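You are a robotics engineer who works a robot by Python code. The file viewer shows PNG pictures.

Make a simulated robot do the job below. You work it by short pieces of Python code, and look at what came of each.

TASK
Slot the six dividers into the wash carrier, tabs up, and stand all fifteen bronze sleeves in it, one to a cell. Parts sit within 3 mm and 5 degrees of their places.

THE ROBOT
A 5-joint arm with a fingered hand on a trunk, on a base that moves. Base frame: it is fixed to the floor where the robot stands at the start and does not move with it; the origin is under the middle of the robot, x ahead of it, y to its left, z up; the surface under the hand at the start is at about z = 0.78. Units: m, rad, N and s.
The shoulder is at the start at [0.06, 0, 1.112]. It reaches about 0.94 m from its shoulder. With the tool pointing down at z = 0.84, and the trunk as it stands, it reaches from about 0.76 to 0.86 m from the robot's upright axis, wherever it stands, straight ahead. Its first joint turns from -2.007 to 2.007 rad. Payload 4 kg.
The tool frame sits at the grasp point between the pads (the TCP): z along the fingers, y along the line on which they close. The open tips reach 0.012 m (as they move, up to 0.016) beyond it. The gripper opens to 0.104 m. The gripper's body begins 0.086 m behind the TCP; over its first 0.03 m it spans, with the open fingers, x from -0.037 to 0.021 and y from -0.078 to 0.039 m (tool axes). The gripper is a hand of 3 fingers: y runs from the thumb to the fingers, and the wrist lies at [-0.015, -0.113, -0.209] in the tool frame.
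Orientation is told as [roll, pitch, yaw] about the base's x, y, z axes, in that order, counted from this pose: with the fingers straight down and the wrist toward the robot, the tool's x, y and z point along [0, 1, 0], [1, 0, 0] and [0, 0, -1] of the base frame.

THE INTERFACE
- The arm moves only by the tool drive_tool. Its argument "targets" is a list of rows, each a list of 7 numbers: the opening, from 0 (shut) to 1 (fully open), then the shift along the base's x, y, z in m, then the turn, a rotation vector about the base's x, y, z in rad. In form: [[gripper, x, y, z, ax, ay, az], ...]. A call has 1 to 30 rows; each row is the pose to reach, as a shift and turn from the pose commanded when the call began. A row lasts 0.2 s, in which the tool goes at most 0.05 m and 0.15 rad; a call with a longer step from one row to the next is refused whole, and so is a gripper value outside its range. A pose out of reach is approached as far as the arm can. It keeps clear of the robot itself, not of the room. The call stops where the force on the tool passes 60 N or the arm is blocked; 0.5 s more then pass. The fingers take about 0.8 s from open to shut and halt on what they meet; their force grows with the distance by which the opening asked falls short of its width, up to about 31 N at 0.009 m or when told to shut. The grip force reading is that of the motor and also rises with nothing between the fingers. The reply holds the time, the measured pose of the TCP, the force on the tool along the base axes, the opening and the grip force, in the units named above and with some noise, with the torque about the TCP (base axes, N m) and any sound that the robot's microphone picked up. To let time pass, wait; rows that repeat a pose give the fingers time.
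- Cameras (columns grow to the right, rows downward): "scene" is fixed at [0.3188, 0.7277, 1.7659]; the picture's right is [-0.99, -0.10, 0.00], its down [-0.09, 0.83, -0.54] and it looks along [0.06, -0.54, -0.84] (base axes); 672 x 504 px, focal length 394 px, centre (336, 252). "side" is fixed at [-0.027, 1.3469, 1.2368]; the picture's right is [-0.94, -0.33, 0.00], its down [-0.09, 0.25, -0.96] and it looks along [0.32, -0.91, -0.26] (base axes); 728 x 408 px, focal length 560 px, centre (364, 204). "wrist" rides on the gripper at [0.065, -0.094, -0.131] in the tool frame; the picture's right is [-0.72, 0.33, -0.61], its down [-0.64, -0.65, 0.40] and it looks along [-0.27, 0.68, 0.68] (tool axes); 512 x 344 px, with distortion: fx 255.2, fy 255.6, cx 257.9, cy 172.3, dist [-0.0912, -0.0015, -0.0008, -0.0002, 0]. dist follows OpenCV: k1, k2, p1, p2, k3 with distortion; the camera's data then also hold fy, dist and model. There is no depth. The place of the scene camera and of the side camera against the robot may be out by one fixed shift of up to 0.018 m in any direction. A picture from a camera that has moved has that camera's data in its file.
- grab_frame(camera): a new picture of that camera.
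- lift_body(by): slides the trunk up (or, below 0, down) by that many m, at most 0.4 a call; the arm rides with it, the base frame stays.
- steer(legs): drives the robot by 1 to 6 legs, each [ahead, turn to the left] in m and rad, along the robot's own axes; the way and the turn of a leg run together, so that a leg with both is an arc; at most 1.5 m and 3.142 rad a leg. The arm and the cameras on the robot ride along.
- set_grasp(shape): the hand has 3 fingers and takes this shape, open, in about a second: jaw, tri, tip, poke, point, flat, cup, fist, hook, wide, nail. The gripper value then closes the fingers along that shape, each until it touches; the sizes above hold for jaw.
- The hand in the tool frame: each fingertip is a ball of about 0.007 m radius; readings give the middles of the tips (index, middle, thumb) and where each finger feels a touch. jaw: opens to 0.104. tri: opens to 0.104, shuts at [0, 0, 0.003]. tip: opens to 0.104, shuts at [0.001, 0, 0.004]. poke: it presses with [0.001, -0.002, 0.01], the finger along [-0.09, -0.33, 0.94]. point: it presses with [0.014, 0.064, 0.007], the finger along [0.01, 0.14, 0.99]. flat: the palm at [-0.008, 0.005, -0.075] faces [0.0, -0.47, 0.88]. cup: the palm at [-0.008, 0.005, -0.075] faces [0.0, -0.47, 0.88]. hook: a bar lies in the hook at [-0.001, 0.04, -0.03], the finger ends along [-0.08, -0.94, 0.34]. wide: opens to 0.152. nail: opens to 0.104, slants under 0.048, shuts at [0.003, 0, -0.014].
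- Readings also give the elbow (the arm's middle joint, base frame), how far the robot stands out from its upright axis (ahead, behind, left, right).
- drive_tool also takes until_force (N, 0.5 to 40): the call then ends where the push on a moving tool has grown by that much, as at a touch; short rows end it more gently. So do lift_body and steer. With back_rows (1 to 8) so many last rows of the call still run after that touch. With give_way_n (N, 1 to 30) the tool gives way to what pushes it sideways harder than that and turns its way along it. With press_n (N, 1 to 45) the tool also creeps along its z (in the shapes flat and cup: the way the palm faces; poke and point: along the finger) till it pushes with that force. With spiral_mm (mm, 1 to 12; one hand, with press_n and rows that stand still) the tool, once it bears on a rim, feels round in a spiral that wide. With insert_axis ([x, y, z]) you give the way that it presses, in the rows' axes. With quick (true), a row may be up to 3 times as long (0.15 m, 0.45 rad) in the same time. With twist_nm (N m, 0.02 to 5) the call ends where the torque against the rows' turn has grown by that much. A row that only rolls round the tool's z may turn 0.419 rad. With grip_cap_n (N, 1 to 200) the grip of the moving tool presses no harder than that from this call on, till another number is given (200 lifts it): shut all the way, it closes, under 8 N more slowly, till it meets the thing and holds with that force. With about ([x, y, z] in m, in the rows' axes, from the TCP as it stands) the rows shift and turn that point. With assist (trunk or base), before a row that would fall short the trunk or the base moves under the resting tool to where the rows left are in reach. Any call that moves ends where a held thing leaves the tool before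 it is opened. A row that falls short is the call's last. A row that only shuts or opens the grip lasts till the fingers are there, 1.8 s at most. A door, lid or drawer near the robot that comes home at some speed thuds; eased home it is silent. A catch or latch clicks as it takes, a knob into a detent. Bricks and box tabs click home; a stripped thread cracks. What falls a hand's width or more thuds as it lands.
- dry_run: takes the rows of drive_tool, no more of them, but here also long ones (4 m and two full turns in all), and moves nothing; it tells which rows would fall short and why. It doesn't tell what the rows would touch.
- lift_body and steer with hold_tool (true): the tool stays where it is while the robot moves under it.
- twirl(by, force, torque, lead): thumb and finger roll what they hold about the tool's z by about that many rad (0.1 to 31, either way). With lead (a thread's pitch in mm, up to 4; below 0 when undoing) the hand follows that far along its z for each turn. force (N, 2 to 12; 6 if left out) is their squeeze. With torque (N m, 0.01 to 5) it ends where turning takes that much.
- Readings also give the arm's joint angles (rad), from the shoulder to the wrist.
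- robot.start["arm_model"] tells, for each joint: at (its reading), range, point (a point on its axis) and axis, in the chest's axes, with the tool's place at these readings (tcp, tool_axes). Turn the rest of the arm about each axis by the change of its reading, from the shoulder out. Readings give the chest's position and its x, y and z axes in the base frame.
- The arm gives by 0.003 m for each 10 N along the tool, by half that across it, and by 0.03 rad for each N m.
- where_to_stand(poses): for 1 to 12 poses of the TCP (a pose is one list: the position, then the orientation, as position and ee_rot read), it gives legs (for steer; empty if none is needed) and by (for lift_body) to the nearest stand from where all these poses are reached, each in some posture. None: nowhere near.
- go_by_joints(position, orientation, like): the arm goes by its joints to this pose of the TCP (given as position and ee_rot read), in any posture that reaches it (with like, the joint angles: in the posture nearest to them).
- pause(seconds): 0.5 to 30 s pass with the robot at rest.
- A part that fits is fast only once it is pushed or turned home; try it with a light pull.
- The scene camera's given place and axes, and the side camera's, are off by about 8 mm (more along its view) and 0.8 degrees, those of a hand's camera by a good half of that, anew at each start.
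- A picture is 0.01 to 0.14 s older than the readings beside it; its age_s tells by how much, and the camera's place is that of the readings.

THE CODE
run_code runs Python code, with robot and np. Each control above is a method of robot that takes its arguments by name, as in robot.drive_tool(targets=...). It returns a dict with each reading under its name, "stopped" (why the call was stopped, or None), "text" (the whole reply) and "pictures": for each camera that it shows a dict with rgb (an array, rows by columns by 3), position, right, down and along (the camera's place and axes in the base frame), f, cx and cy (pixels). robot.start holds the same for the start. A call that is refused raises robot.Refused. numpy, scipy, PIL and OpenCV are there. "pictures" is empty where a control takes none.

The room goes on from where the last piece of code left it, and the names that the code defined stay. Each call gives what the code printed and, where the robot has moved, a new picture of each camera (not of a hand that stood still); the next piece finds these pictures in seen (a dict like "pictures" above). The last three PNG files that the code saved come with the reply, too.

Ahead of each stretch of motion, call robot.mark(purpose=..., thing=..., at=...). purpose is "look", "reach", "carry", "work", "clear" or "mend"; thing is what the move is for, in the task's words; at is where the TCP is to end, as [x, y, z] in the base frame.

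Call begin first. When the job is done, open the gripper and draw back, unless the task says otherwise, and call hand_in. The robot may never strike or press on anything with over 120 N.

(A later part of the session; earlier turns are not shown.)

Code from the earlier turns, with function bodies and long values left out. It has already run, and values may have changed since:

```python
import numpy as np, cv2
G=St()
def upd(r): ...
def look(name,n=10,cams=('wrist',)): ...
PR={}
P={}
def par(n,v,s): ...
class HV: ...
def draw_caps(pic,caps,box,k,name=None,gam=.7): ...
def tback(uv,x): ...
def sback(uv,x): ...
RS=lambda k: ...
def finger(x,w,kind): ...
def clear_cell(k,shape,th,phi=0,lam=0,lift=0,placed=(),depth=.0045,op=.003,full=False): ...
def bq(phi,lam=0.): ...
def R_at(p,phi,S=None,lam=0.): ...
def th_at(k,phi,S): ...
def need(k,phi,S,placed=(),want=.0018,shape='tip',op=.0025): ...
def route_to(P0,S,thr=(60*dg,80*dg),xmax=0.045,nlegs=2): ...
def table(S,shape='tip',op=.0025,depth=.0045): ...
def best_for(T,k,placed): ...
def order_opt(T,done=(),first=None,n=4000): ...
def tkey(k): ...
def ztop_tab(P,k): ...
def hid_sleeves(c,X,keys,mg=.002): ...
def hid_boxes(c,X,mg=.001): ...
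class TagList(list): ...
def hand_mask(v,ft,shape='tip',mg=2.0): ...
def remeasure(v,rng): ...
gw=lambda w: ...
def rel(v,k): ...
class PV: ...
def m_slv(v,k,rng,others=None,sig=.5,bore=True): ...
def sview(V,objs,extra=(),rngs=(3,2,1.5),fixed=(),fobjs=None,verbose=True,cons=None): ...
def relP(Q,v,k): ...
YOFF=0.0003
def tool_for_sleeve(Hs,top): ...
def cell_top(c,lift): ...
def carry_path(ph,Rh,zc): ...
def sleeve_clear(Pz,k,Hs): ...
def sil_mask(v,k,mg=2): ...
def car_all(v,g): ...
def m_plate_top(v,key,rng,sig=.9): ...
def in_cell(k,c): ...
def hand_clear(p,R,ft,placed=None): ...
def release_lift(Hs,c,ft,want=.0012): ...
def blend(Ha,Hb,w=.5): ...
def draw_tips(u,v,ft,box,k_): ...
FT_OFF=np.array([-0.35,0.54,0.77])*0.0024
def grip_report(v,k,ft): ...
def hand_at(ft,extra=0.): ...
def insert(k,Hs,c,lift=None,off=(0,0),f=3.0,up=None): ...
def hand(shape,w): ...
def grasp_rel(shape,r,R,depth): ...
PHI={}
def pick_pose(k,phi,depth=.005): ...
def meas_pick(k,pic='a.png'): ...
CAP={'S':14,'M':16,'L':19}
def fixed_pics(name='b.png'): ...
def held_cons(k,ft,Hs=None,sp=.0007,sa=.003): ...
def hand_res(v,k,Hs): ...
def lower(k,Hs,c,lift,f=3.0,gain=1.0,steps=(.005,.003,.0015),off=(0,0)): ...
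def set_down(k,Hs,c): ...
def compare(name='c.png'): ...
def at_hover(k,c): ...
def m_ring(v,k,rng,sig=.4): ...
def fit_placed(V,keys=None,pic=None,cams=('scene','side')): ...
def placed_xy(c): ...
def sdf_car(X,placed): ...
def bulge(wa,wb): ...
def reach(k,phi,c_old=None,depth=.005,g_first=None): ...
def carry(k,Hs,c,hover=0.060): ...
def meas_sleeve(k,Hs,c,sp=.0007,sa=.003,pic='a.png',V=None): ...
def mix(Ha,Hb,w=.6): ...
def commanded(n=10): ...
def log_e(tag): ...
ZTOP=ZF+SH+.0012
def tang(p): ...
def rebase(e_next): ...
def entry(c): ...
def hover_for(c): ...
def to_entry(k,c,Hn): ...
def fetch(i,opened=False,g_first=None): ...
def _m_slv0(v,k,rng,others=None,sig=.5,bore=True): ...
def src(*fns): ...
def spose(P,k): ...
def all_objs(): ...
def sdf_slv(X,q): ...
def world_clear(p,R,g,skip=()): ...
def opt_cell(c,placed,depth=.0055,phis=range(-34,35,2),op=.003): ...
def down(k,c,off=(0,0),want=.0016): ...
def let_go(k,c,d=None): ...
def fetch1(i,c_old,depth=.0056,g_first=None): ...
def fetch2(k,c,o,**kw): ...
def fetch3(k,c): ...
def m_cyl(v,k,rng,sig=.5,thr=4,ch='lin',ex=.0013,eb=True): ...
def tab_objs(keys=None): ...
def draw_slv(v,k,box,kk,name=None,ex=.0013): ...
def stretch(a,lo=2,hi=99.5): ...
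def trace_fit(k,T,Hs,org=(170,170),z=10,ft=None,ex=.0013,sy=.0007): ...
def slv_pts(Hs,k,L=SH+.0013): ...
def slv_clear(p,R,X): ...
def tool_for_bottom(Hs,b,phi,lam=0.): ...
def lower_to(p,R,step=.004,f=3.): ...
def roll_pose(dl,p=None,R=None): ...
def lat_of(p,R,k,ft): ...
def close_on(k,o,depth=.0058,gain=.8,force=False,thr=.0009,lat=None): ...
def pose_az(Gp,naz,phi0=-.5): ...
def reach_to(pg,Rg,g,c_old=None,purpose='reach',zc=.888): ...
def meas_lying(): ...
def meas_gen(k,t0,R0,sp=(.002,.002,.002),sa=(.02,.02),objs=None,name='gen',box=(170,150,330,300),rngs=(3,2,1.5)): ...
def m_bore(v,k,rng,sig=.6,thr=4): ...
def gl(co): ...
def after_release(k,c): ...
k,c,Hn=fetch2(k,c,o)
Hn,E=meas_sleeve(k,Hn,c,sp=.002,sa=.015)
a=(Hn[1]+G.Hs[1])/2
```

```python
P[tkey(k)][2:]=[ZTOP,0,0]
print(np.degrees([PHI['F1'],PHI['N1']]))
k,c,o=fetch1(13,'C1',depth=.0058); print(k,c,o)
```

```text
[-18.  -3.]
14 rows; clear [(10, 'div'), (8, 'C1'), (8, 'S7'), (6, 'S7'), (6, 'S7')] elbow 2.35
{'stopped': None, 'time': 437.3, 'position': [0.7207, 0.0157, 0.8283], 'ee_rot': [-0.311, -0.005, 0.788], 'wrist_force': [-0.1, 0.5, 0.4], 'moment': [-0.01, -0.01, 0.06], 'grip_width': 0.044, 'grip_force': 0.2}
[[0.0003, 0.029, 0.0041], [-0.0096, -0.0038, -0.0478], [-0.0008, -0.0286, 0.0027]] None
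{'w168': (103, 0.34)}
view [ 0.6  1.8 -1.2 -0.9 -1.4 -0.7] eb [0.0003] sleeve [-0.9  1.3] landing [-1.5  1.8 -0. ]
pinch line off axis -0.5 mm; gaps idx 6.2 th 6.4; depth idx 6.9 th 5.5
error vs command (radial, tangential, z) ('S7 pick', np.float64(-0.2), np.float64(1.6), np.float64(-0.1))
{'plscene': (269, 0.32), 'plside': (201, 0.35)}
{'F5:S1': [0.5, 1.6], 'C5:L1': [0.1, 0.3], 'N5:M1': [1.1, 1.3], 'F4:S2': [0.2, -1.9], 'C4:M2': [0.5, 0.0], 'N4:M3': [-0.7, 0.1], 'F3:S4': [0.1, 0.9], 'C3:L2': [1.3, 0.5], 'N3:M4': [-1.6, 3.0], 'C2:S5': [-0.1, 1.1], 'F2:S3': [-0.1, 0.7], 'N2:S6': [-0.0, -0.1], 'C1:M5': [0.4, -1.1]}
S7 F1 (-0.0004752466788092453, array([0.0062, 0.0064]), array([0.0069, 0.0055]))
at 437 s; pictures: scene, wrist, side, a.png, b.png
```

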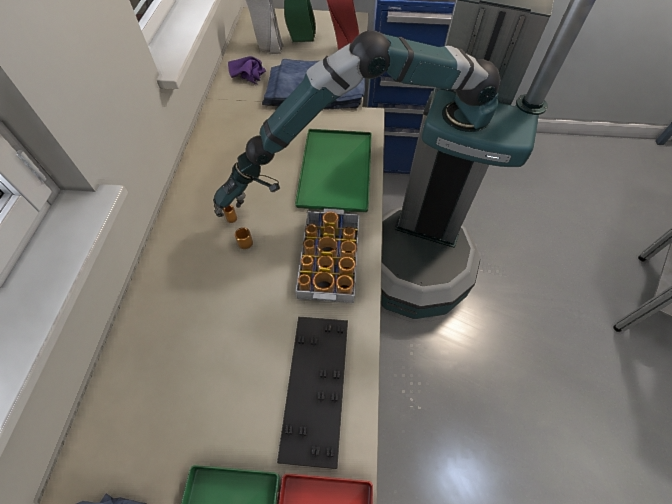

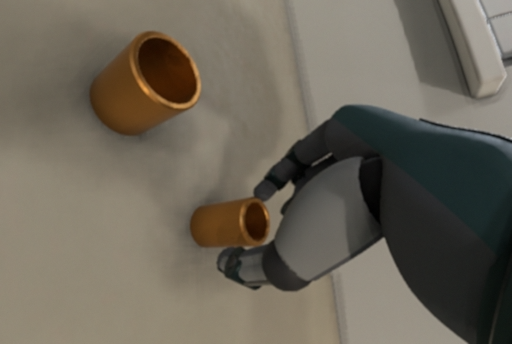

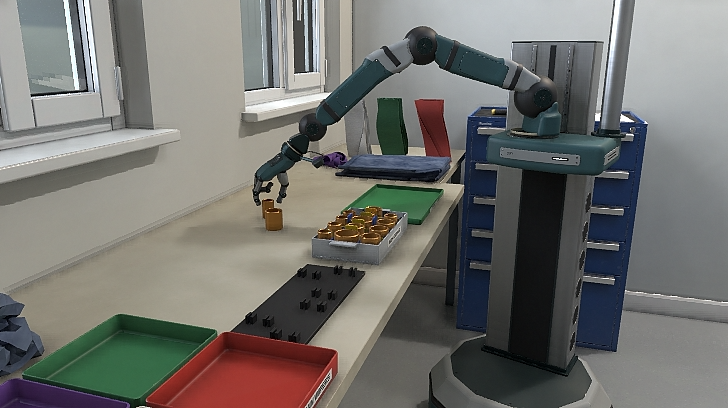

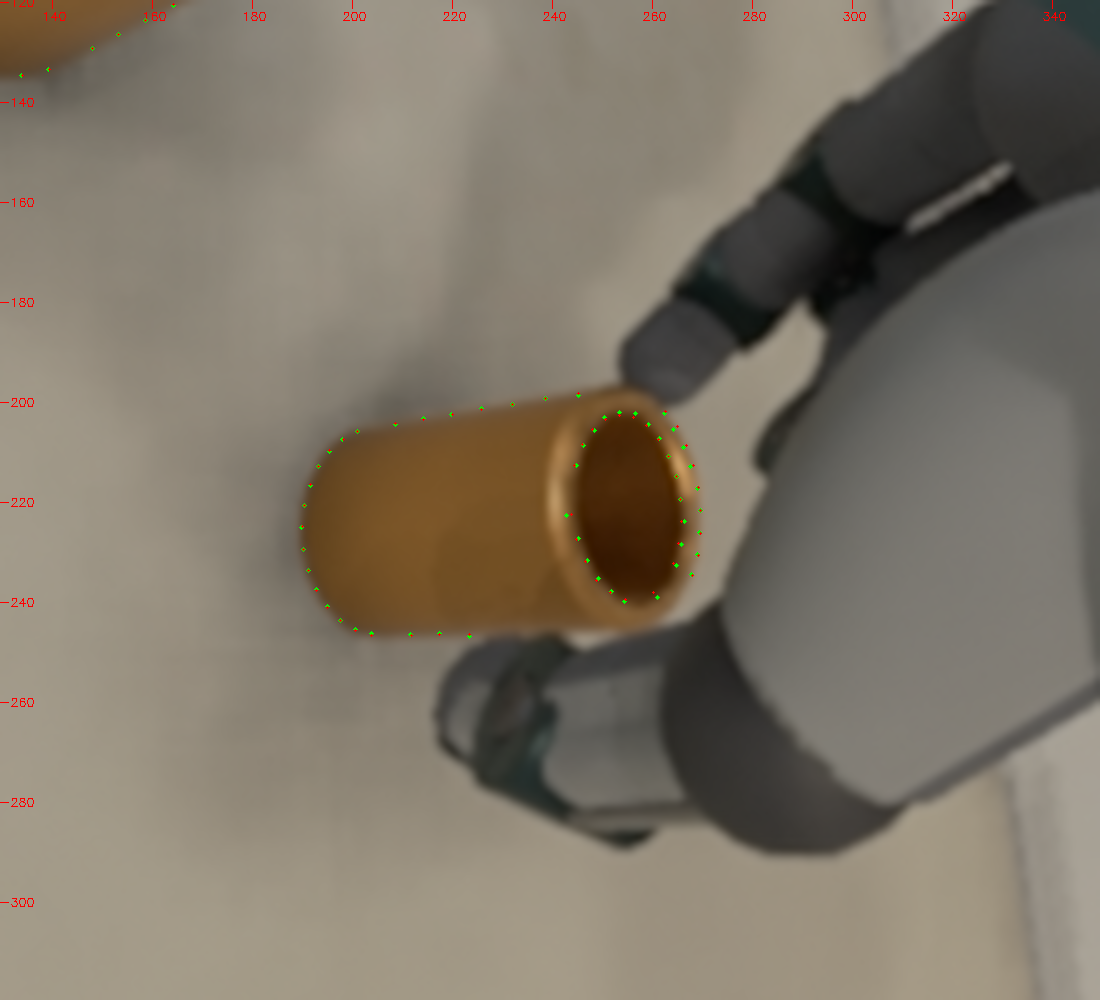

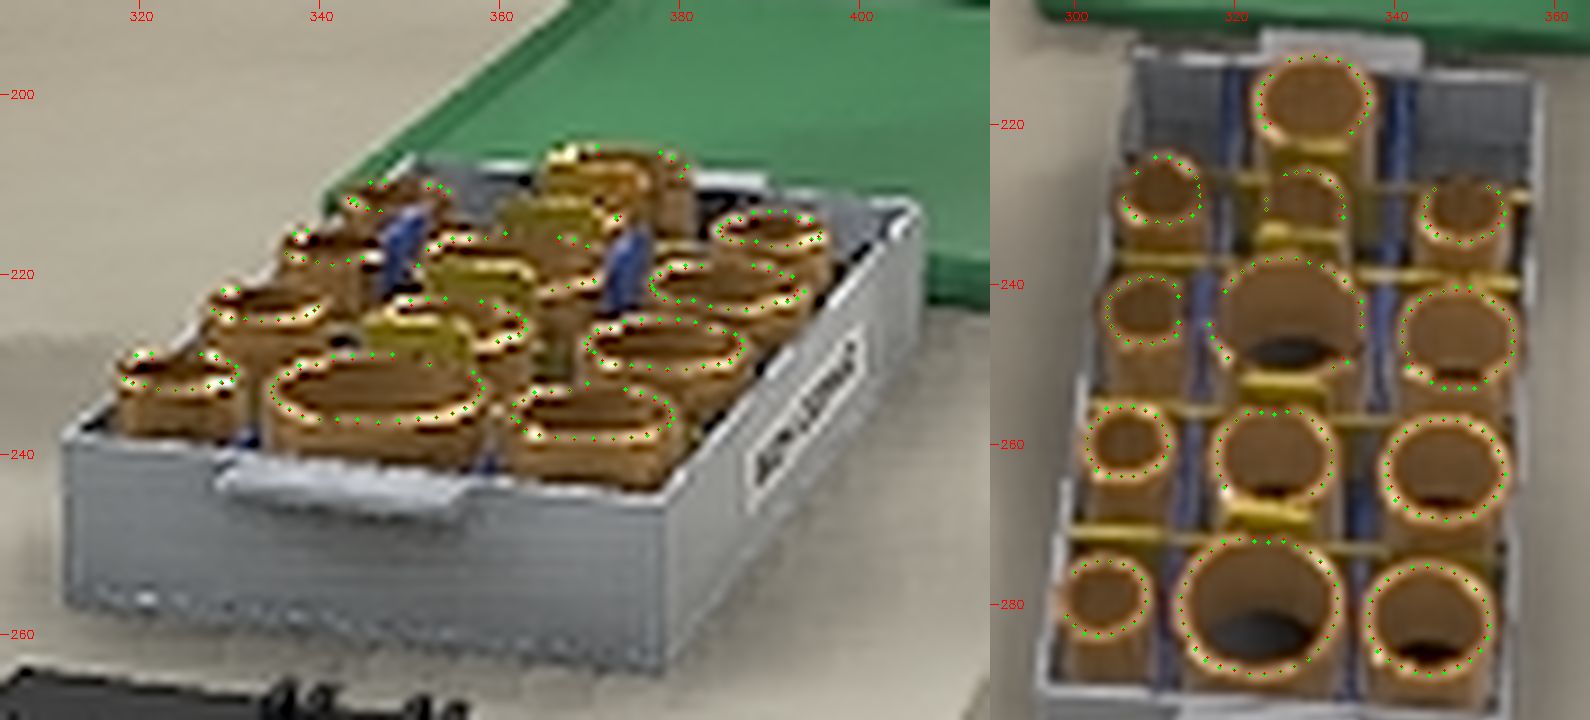

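```python
k,c,Hn=fetch2(k,c,o)
```

```text
dy -0.2 dz 0.1 move [0. 0. 0.]
None 0.0306 11.0 [-0.7, -0.1, 0.0] [[-0.0002, 0.0222, 0.004], [-0.0088, -0.0033, -0.0517], [0.0006, -0.0205, 0.0024]] [[0.0001, 0.0163, 0.0042], None, [-0.0004, -0.0159, 0.003]]
view [ 0.3  1.5 -0.6 -0.9 -1.6 -0.4] moved [ 0.1 -0.9 -0.6  0.7 -0.1] landing [-0.4 -0.1  0.4]
pinch line off axis -1.9 mm; gaps idx -0.4 th -1.8; depth idx 5.7 th 4.6
Traceback (most recent call last):
  File "code225", line 1, in <module>
    k,c,Hn=fetch2(k,c,o)
           ~~~~~~^^^^^^^
  File "code164", line 17, in fetch2
    assert abs(o[0])<.0018 and o[2].mean()>.0045 and o[2].min()>.0035 and G.gf>CAP[k[0]]-2.5, 'grip doubtful'
           ^^^^^^^^^^^^^^^^^^^^^^^^^^^^^^^^^^^^^^^^^^^^^^^^^^^^^^^^^^^^^^^^^^^^^^^^^^^^^^^^^
AssertionError: grip doubtful
at 439 s; pictures: scene, wrist, side, a.png
```

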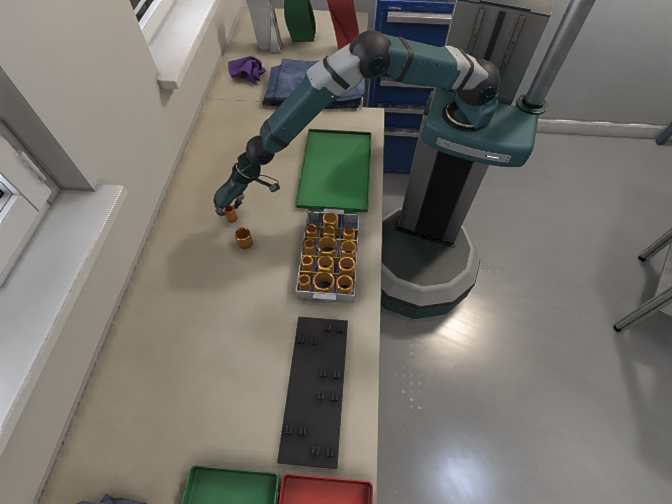

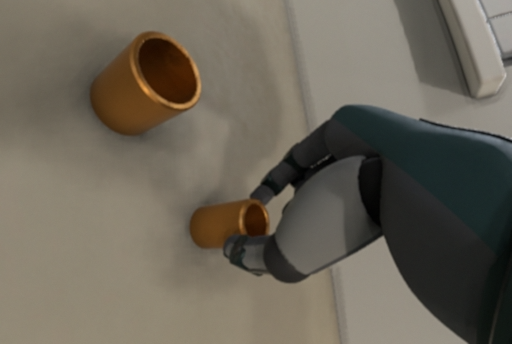

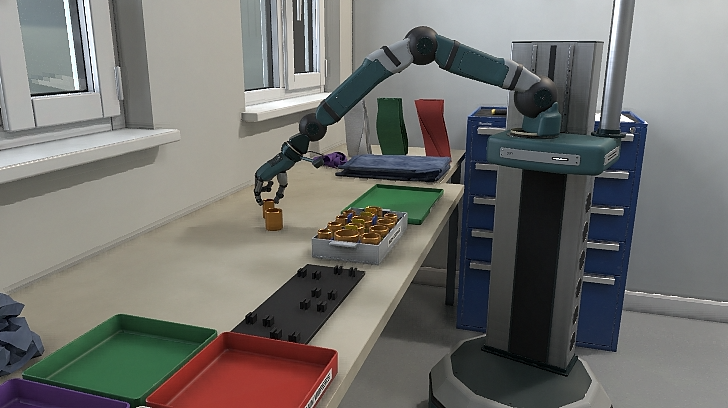

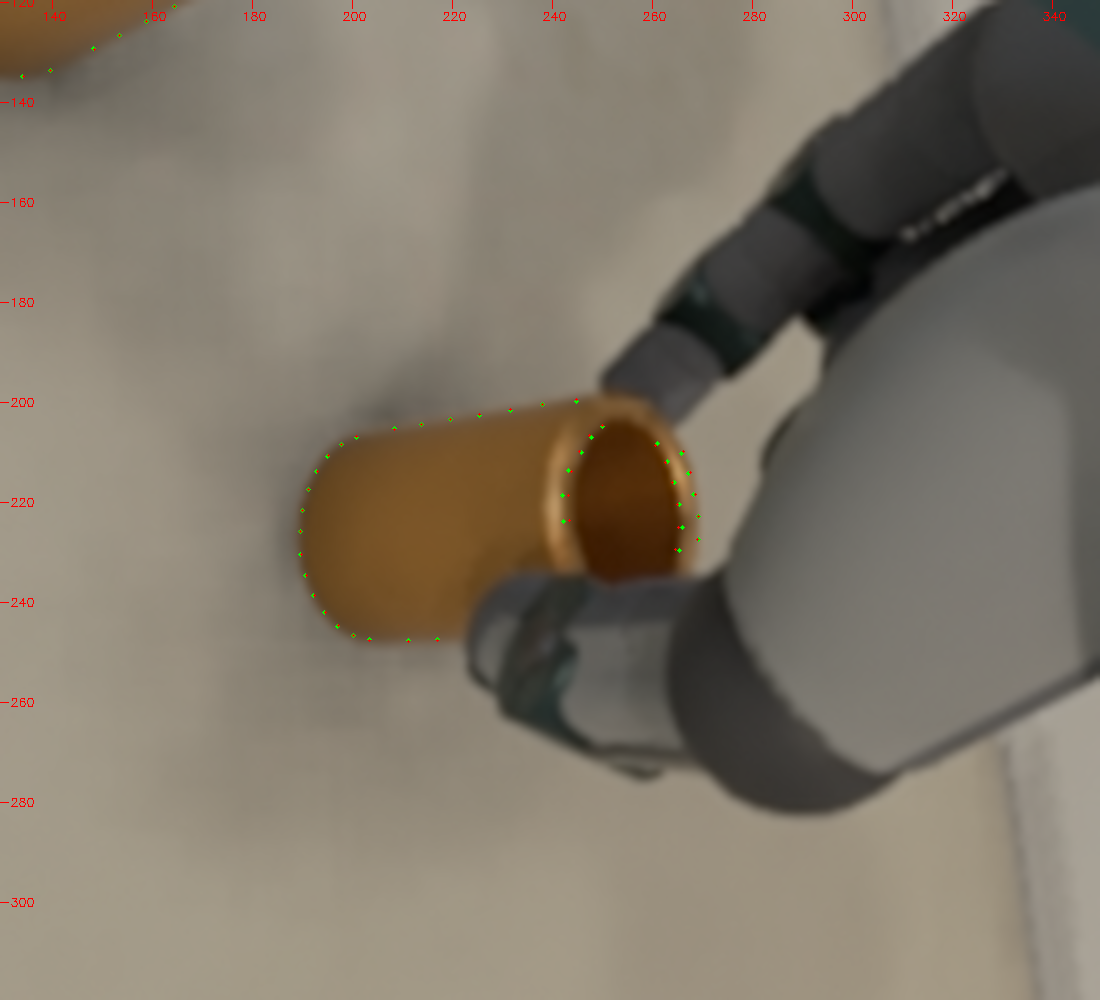

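```python
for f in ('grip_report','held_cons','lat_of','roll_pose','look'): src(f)
print(CAP)
fts=[];tc=[];gf=[]
for i in range(16):
    r=robot.grab_frame(camera='wrist'); fts.append(r['fingertips']); gf.append(r['grip_force']); t=r.get('touch'); tc.append([t[0],t[2]])
fts=np.array(fts); tc=np.array(tc); print((fts.mean(0)*1000).round(2),(fts.std(0)*1000).round(2)); print((tc.mean(0)*1000).round(2),(tc.std(0)*1000).round(2)); print(np.mean(gf),np.std(gf))
print(grip_report(G.vp,k,fts.mean(0)))
```

```text
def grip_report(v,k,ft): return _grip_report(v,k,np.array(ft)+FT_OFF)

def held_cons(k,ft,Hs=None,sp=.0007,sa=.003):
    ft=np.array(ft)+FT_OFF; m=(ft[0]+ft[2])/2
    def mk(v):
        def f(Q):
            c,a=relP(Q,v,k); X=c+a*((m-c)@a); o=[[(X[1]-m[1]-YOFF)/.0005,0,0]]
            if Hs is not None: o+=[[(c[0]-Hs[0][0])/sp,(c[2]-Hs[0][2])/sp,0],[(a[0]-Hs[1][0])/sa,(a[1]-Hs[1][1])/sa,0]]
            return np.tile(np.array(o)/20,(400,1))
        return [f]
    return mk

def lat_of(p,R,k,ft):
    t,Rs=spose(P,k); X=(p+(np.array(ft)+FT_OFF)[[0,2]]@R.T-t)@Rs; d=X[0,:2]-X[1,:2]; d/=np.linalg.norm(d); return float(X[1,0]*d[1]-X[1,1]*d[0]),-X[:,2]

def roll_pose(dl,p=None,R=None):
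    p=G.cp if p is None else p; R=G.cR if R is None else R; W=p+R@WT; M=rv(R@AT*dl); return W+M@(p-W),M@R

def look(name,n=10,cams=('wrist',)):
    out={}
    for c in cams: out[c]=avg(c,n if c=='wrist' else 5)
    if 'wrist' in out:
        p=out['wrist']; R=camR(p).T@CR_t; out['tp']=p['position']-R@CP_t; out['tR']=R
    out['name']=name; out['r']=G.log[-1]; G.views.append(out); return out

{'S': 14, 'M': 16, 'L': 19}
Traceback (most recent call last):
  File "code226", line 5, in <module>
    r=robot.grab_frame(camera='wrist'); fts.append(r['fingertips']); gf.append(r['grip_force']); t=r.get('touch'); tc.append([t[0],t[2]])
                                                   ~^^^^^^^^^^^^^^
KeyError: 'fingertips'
at 439 s; pictures: none, as the robot has not moved
```

```python
r=robot.pause(seconds=.5); upd(r); print(r['text']); print(FT_OFF,YOFF)
print(grip_report(G.vp,k,r['fingertips']))
# history of closed grips on small sleeves
n=0
for j,q in enumerate(G.log):
    t=q.get('touch')
    if t and t[0] and t[2] and .028<q['grip_width']<.034 and q['time']>200:
        ft=np.array(q['fingertips']); a=np.array(t[0])-ft[0]; b=np.array(t[2])-ft[2]
        print(j,q['time'],q['grip_width'],q['grip_force'],'nx',(a[0]*1000).round(1),(b[0]*1000).round(1),'nz',(a[2]*1000).round(1),(b[2]*1000).round(1),q['position'])
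```

```text
time: 439.5
position: [0.7206, 0.0158, 0.8284]
ee_rot: [-0.311, -0.005, 0.788]
wrist_force: [-0.3, 0.0, -0.8]
mean force: [-0.02, 0.18, 0.07]
moment: [0.0, -0.01, 0.01]
grip_width: 0.0284
grip_force: 12.9
shape: tip
fingertips: [[-0.0002, 0.0222, 0.004], [-0.0091, -0.0037, -0.0569], [0.0008, -0.0203, 0.0031]]
touch: [[0.0006, 0.0179, 0.0038], -, [-0.0005, -0.0154, 0.0034]]
joint angles: [0.909, 1.068, 0.0, 1.241, 0.0, 0.12, -0.489]
elbow: [0.3404, -0.1411, 1.243]
trunk travel left (down, up): [-0.625, 0.365]
robot x, y, heading: [0.0342, -0.3227, 1.315]
stands out: [0.559, 0.286, 0.326, 0.604]
chest position: [0.0348, -0.3239, 1.1126]
chest axes: [[0.2531, 0.9674, -0.0001], [-0.9674, 0.2531, 0.0001], [0.0001, 0.0, 1.0]]
[-0.0008  0.0013  0.0018] 0.0003
pinch line off axis -1.9 mm; gaps idx -0.4 th -2.0; depth idx 5.7 th 5.3
(-0.0018555495702765861, array([-0.0004, -0.002 ]), array([0.0057, 0.0053]))
96 241.4 0.0292 7.2 nx -0.8 -0.1 nz 0.4 -0.3 [0.5502, -0.4613, 0.8275]
133 332.5 0.0283 8.6 nx 0.0 -1.4 nz 0.3 -0.2 [0.6655, -0.351, 0.8286]
136 337.6 0.0294 13.8 nx -0.4 0.2 nz -0.4 0.9 [0.5973, -0.334, 0.828]
137 341.1 0.0291 13.7 nx 0.1 -0.8 nz 0.5 0.1 [0.4631, 0.1216, 0.9047]
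138 342.1 0.0291 14.3 nx -0.5 -0.2 nz 0.8 0.8 [0.4611, 0.1183, 0.8924]
139 344.9 0.029 14.1 nx -0.1 0.1 nz 0.0 0.0 [0.4606, 0.1192, 0.8382]
140 345.5 0.029 14.5 nx 0.4 -0.8 nz -0.1 -0.4 [0.4598, 0.1189, 0.8361]
162 390.6 0.0293 13.6 nx 0.4 0.0 nz -0.8 -0.5 [0.675, -0.365, 0.8007]
163 394.1 0.0288 14.3 nx 0.3 -0.6 nz 0.7 -0.1 [0.6978, -0.4188, 0.8271]
164 398.0 0.0287 14.0 nx 0.8 -0.3 nz 0.2 -0.3 [0.4662, 0.0608, 0.8893]
165 399.2 0.0287 13.9 nx -0.2 0.0 nz 0.1 -0.9 [0.4657, 0.0615, 0.874]
166 400.4 0.0287 14.1 nx 0.7 -0.4 nz 0.1 -0.2 [0.4659, 0.0606, 0.8662]
167 401.1 0.0286 14.0 nx 0.1 0.6 nz 0.7 0.3 [0.4654, 0.0614, 0.8683]
168 402.1 0.0284 14.4 nx 1.3 0.4 nz 1.0 0.5 [0.4645, 0.062, 0.866]
169 402.8 0.0282 13.5 nx 0.4 0.6 nz 0.6 0.6 [0.4659, 0.0613, 0.8663]
170 403.3 0.0281 14.4 nx 0.2 -0.2 nz 0.9 -0.2 [0.4648, 0.0612, 0.8685]
187 439.0 0.0306 11.0 nx 0.3 -1.0 nz 0.2 0.6 [0.7207, 0.0158, 0.8281]
188 439.5 0.0284 12.9 nx 0.8 -1.3 nz -0.2 0.3 [0.7206, 0.0158, 0.8284]
at 440 s; pictures: scene, wrist, side
```

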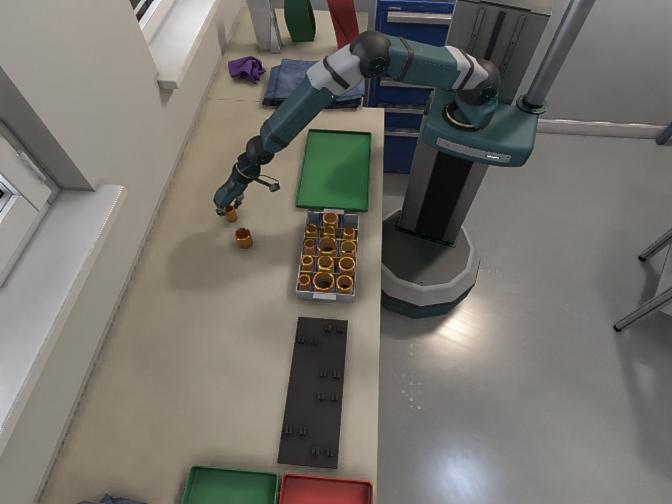

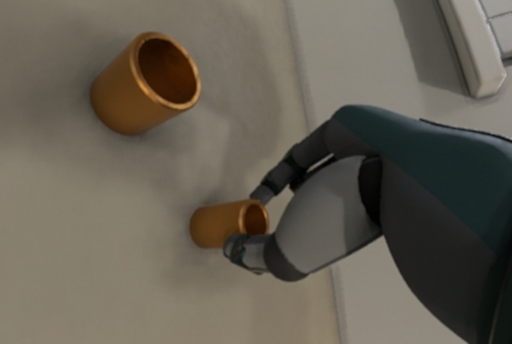

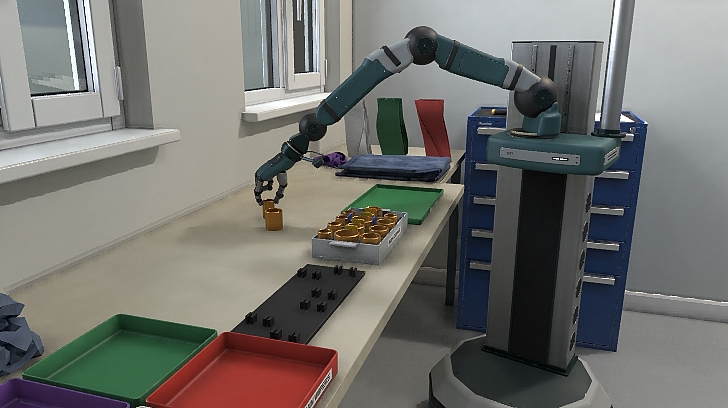

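```python
V=look('cl2'+k,10); t,_=spose(P,k); par(tkey(k),np.r_[t,0,0],[.003,.003,.0005,.003,.003])
v=sview(V,tab_objs()+[lambda v,g:m_slv(v,k,g)],[tkey(k)],cons=held_cons(k,r['fingertips']),verbose=False); print('moved',((P[tkey(k)]-PR[tkey(k)][0])*1000).round(1))
o=grip_report(v,k,r['fingertips']); 
assert abs(o[0])<.0022
G.cp,G.cR=v.tool(P); G.vp=v; G.Hs=rel(v,k); G.res0=hand_res(v,k,G.Hs); G.gf=r['grip_force']
k,c,Hn=fetch3(k,c)
```

```text
moved [ 0.3 -0.  -0.3  0.7 -0. ]
pinch line off axis -2.1 mm; gaps idx -0.6 th -1.7; depth idx 5.2 th 4.8
11 rows, clearance 0.0148 elbow 1.24 2.21
{'stopped': None, 'time': 442.4, 'position': [0.4633, 0.0197, 0.8888], 'ee_rot': [-0.311, -0.007, 0.995], 'wrist_force': [0.3, -0.5, -1.6], 'moment': [-0.01, -0.01, 0.01], 'grip_width': 0.0289, 'grip_force': 13.9}
[[0.0009, 0.0224, 0.0041], [-0.0097, -0.0033, -0.0582], [0.0008, -0.0203, 0.0031]] [[0.0002, 0.0173, 0.0038], None, [-0.0004, -0.0154, 0.0028]]
{'w171': (453, 0.42), 'w171side': (16, 0.63), 'w171scene': (11, 0.32), 'c': (2400, 0.02)}
placed seen {'F5': [1.4, 1.0], 'C5': [0.4, -2.2], 'F4': [0.8, -2.2], 'C4': [0.9, -1.1], 'N4': [-0.2, -1.7], 'F3': [0.7, 0.0], 'C3': [0.3, -1.5], 'N3': [-1.5, 1.8], 'C2': [0.4, -0.5], 'F2': [0.5, -0.8], 'N2': [0.2, -1.6], 'C1': [0.1, -1.0]}
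view [-1.4 -0.3 -0.3  0.1 -2.4 -2.7] in-hand change [ 0.2  0.1 -0.3]
pinch line off axis -2.3 mm; gaps idx -0.4 th -1.7; depth idx 5.8 th 5.1
S7 in F1: bottom off [-1.4 -2.8] top off [-1.3 -2.8] mm, over floor 54.6, tilt 0.1 deg
landing [-1.  -3.1 -1.6]
outline change px {6: -0.2, 7: 0.0, 8: 0.2, 9: 0.2, 10: 0.6, 16: 1.4, 17: 1.2, 18: 1.0, 19: 0.6, 20: 0.4, 21: 0.2, 22: 0.0, 23: -0.1, 24: 0.1, 25: -0.2, 37: -0.7, 38: -0.2, 39: 0.0, 40: 0.1, 41: 0.1, 42: 0.8, 43: 1.3}
release (np.float64(0.0045000000000000005), (np.float64(0.0013), 'F2:i1'))
error vs command (radial, tangential, z) ('F1 hover', np.float64(-2.6), np.float64(-1.6), np.float64(-1.5))
at 442 s; pictures: scene, wrist, side, a.png, b.png, c.png
```

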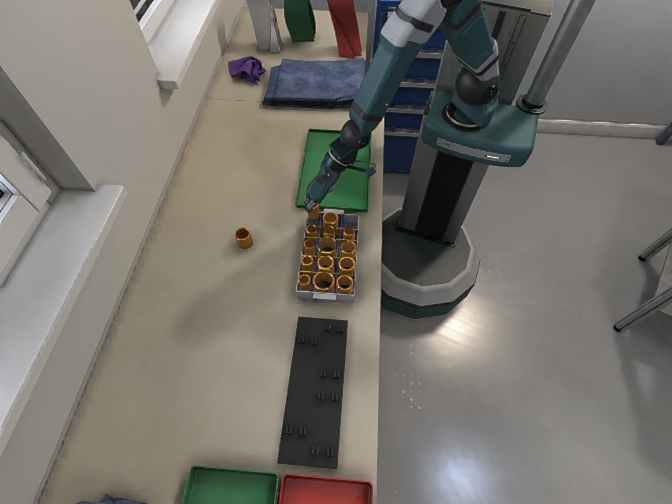

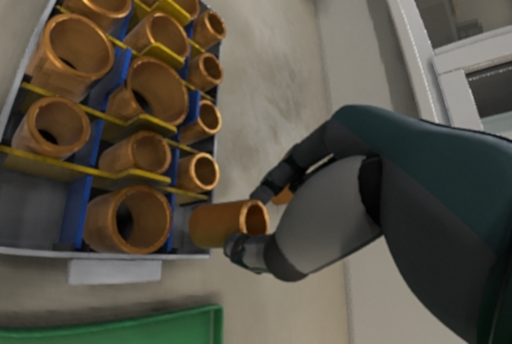

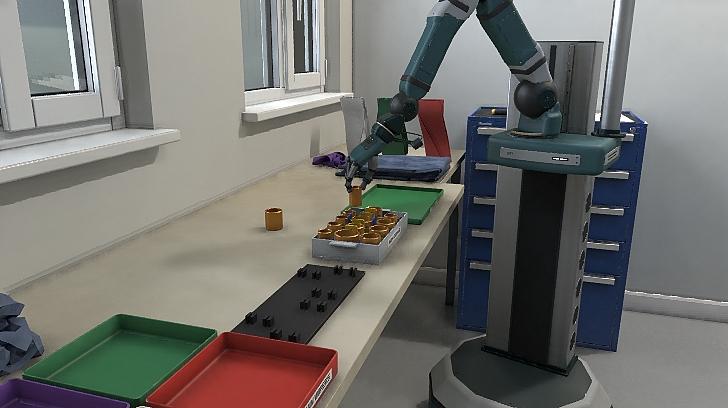

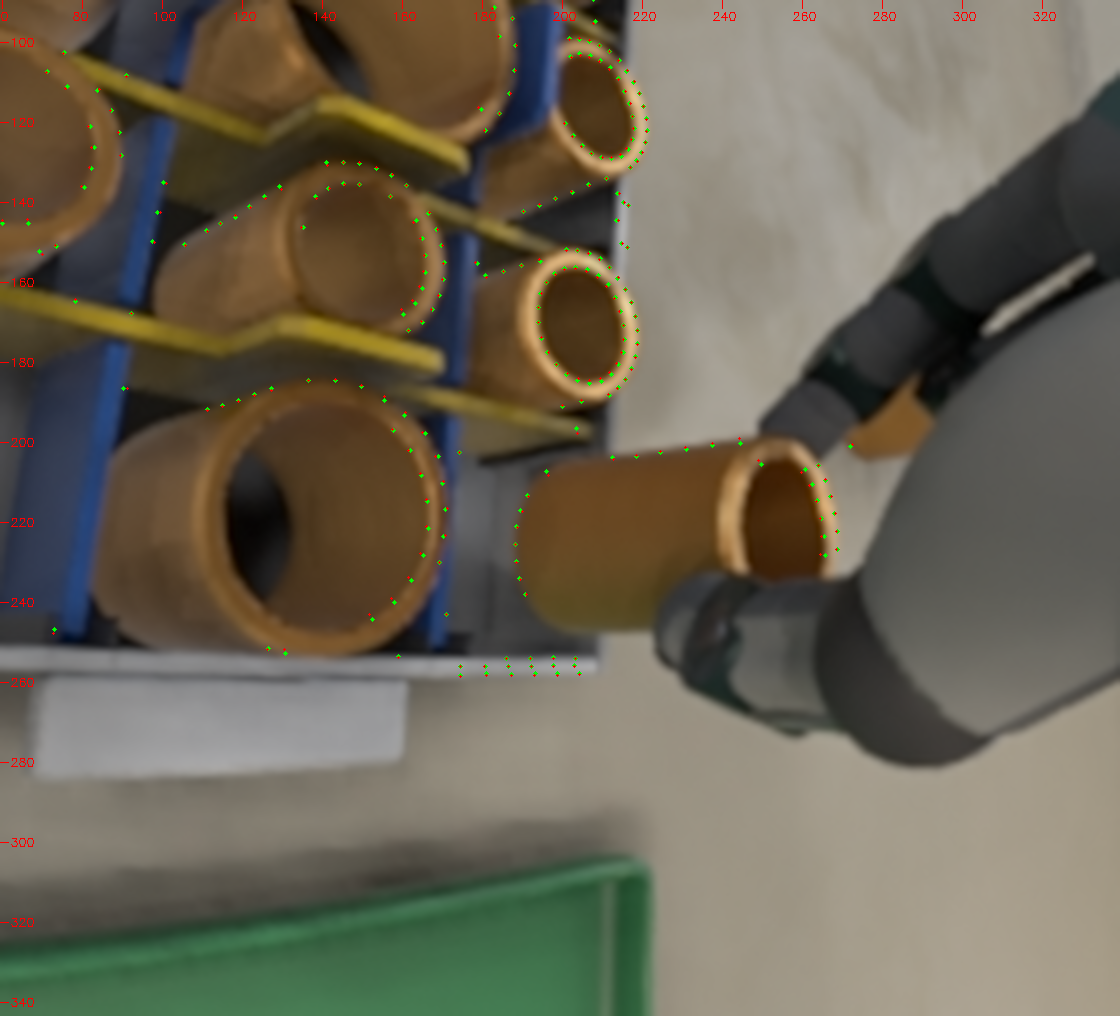

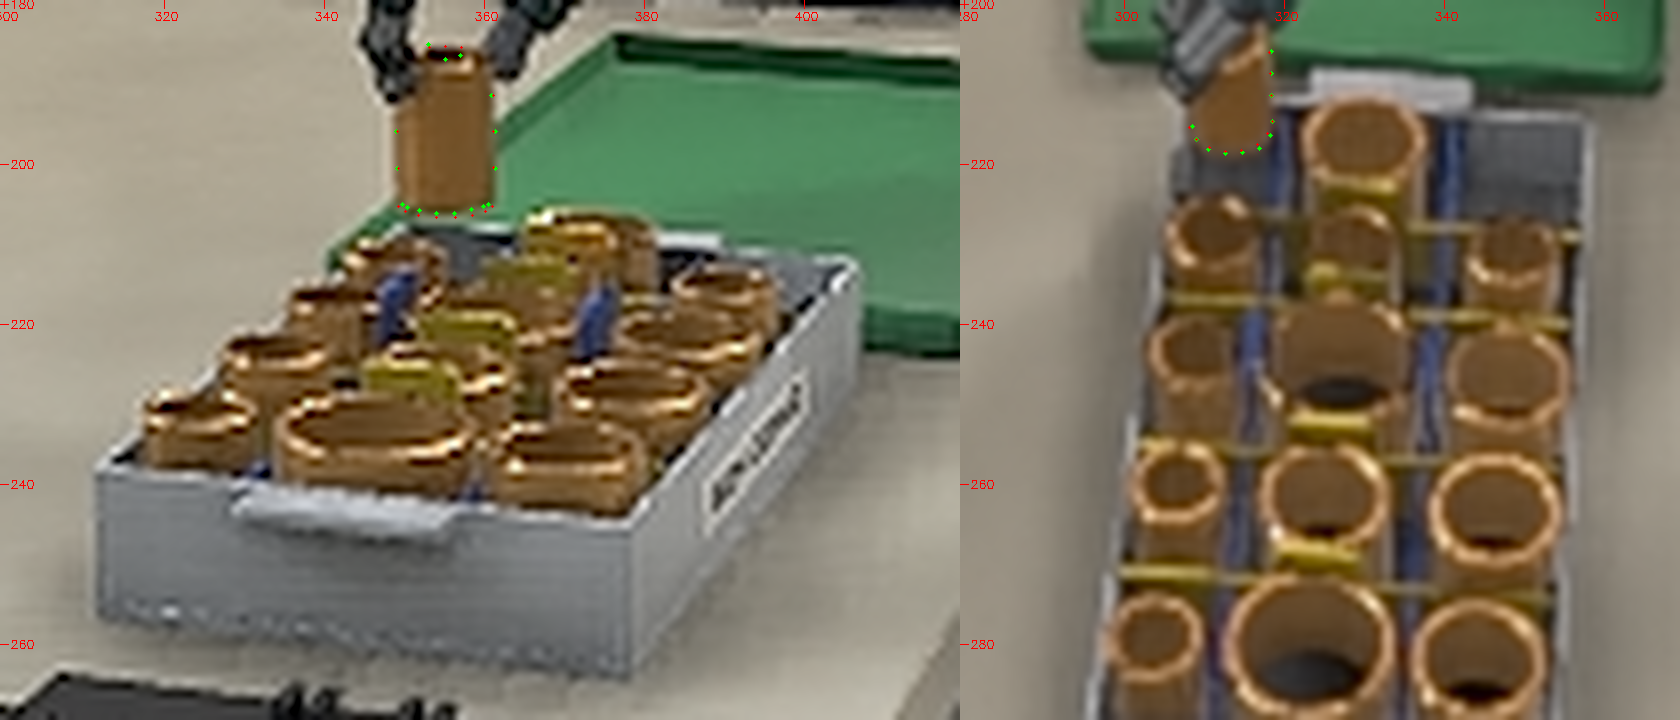

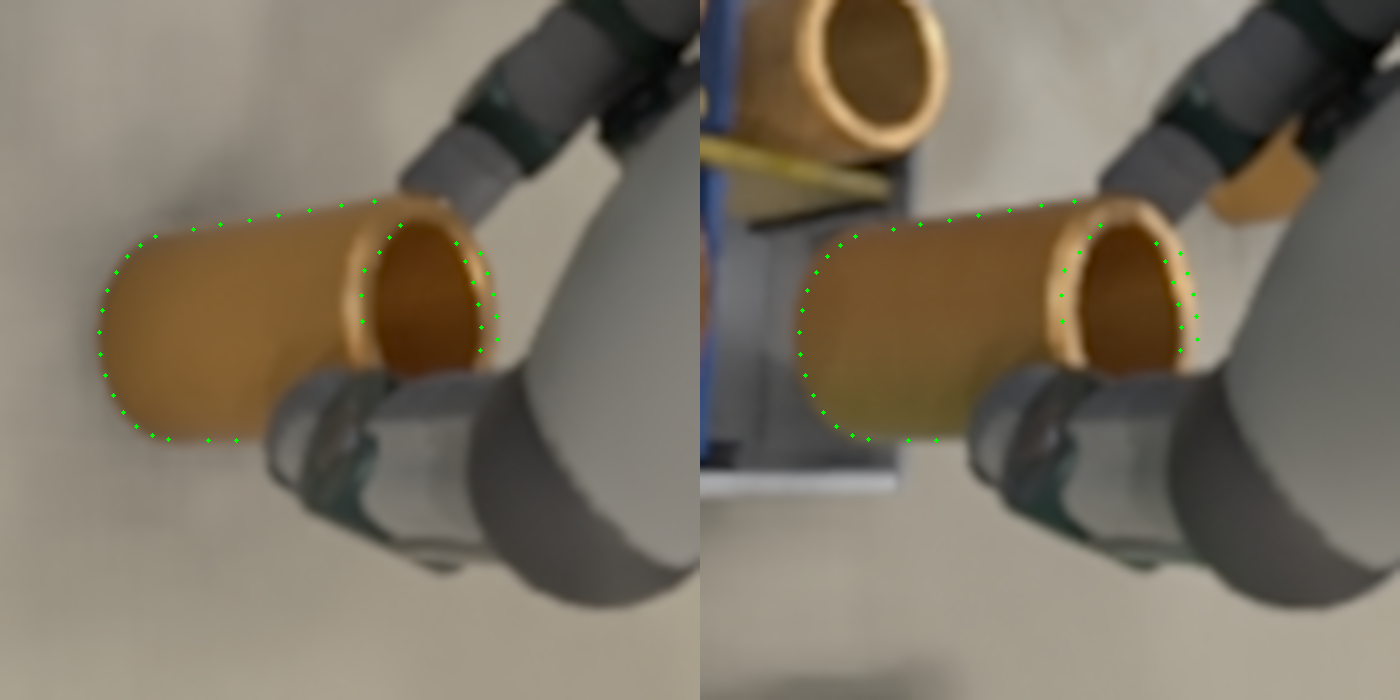

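```python
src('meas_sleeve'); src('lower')
Hf,E=meas_sleeve(k,Hn,c,sp=.002,sa=.015); print(G.Hs,Hn,Hf,sep='\n')
```

```text
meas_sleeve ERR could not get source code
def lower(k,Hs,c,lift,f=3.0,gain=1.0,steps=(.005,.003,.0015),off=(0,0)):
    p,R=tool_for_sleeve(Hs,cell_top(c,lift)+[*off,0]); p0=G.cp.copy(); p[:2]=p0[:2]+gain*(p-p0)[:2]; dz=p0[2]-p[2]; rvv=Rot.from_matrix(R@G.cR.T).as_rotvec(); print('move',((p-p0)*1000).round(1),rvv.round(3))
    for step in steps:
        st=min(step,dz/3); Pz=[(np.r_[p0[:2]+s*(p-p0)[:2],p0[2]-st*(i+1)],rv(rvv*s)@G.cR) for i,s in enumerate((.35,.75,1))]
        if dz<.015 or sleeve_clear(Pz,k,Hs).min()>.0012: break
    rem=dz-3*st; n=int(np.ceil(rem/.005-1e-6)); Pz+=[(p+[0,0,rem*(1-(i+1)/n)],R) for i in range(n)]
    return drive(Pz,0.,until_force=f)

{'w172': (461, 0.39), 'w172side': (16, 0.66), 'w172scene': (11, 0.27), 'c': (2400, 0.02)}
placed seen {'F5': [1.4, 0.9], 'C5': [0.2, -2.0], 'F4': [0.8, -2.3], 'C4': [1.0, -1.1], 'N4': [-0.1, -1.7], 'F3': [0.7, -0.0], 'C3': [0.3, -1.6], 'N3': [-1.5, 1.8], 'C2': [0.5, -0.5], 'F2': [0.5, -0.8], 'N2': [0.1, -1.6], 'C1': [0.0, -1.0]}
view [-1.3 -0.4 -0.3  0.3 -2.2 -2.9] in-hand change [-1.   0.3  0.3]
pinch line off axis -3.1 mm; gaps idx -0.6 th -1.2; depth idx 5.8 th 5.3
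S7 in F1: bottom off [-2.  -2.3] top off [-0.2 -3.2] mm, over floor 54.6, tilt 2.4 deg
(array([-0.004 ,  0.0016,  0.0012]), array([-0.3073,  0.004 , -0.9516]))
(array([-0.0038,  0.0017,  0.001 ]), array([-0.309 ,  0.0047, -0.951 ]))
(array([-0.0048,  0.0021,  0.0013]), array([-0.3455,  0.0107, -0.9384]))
at 442 s; pictures: a.png
```

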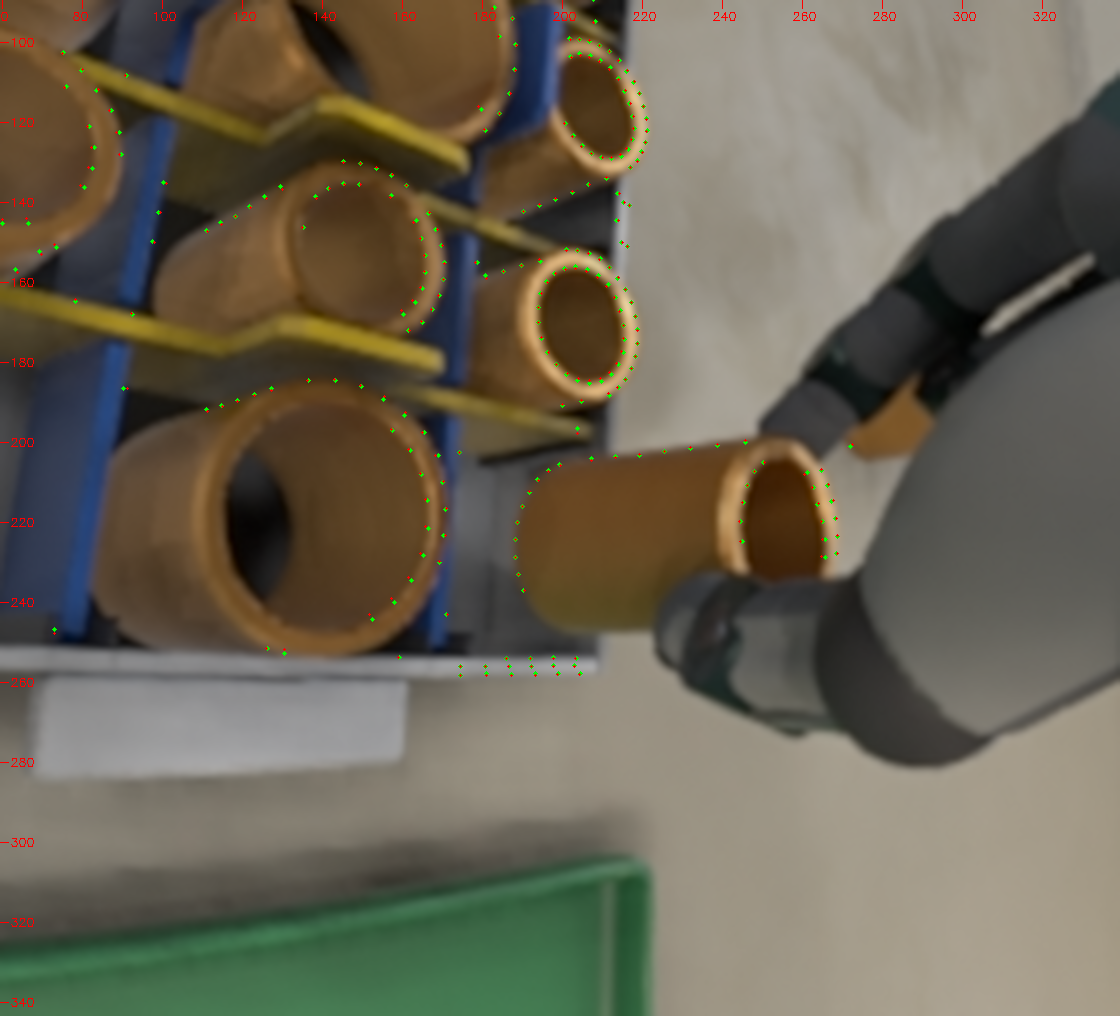

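```python
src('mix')
G.Hs=mix(Hn,Hf,.7); print(G.Hs)
E=to_entry(k,c,G.Hs)
```

```text
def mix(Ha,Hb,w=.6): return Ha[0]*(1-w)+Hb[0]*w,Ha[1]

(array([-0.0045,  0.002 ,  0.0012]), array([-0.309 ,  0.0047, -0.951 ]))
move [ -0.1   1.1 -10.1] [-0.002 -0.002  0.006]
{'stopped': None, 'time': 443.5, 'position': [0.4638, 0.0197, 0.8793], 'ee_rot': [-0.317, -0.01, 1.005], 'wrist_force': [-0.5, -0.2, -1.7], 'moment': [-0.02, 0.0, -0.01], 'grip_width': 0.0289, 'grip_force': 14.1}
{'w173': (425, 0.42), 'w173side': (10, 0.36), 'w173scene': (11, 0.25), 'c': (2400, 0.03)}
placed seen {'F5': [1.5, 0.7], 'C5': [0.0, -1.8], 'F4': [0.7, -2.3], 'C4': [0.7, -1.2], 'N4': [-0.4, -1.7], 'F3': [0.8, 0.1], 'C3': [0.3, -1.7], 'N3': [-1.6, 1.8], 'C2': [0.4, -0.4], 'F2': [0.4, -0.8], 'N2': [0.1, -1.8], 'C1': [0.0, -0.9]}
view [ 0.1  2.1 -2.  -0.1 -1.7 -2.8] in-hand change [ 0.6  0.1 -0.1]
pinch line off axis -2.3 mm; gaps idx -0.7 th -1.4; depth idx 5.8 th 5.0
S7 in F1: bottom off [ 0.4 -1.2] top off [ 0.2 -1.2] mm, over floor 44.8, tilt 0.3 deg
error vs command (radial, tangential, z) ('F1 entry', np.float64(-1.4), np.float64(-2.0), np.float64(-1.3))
at 443 s; pictures: scene, wrist, side, a.png, b.png
```

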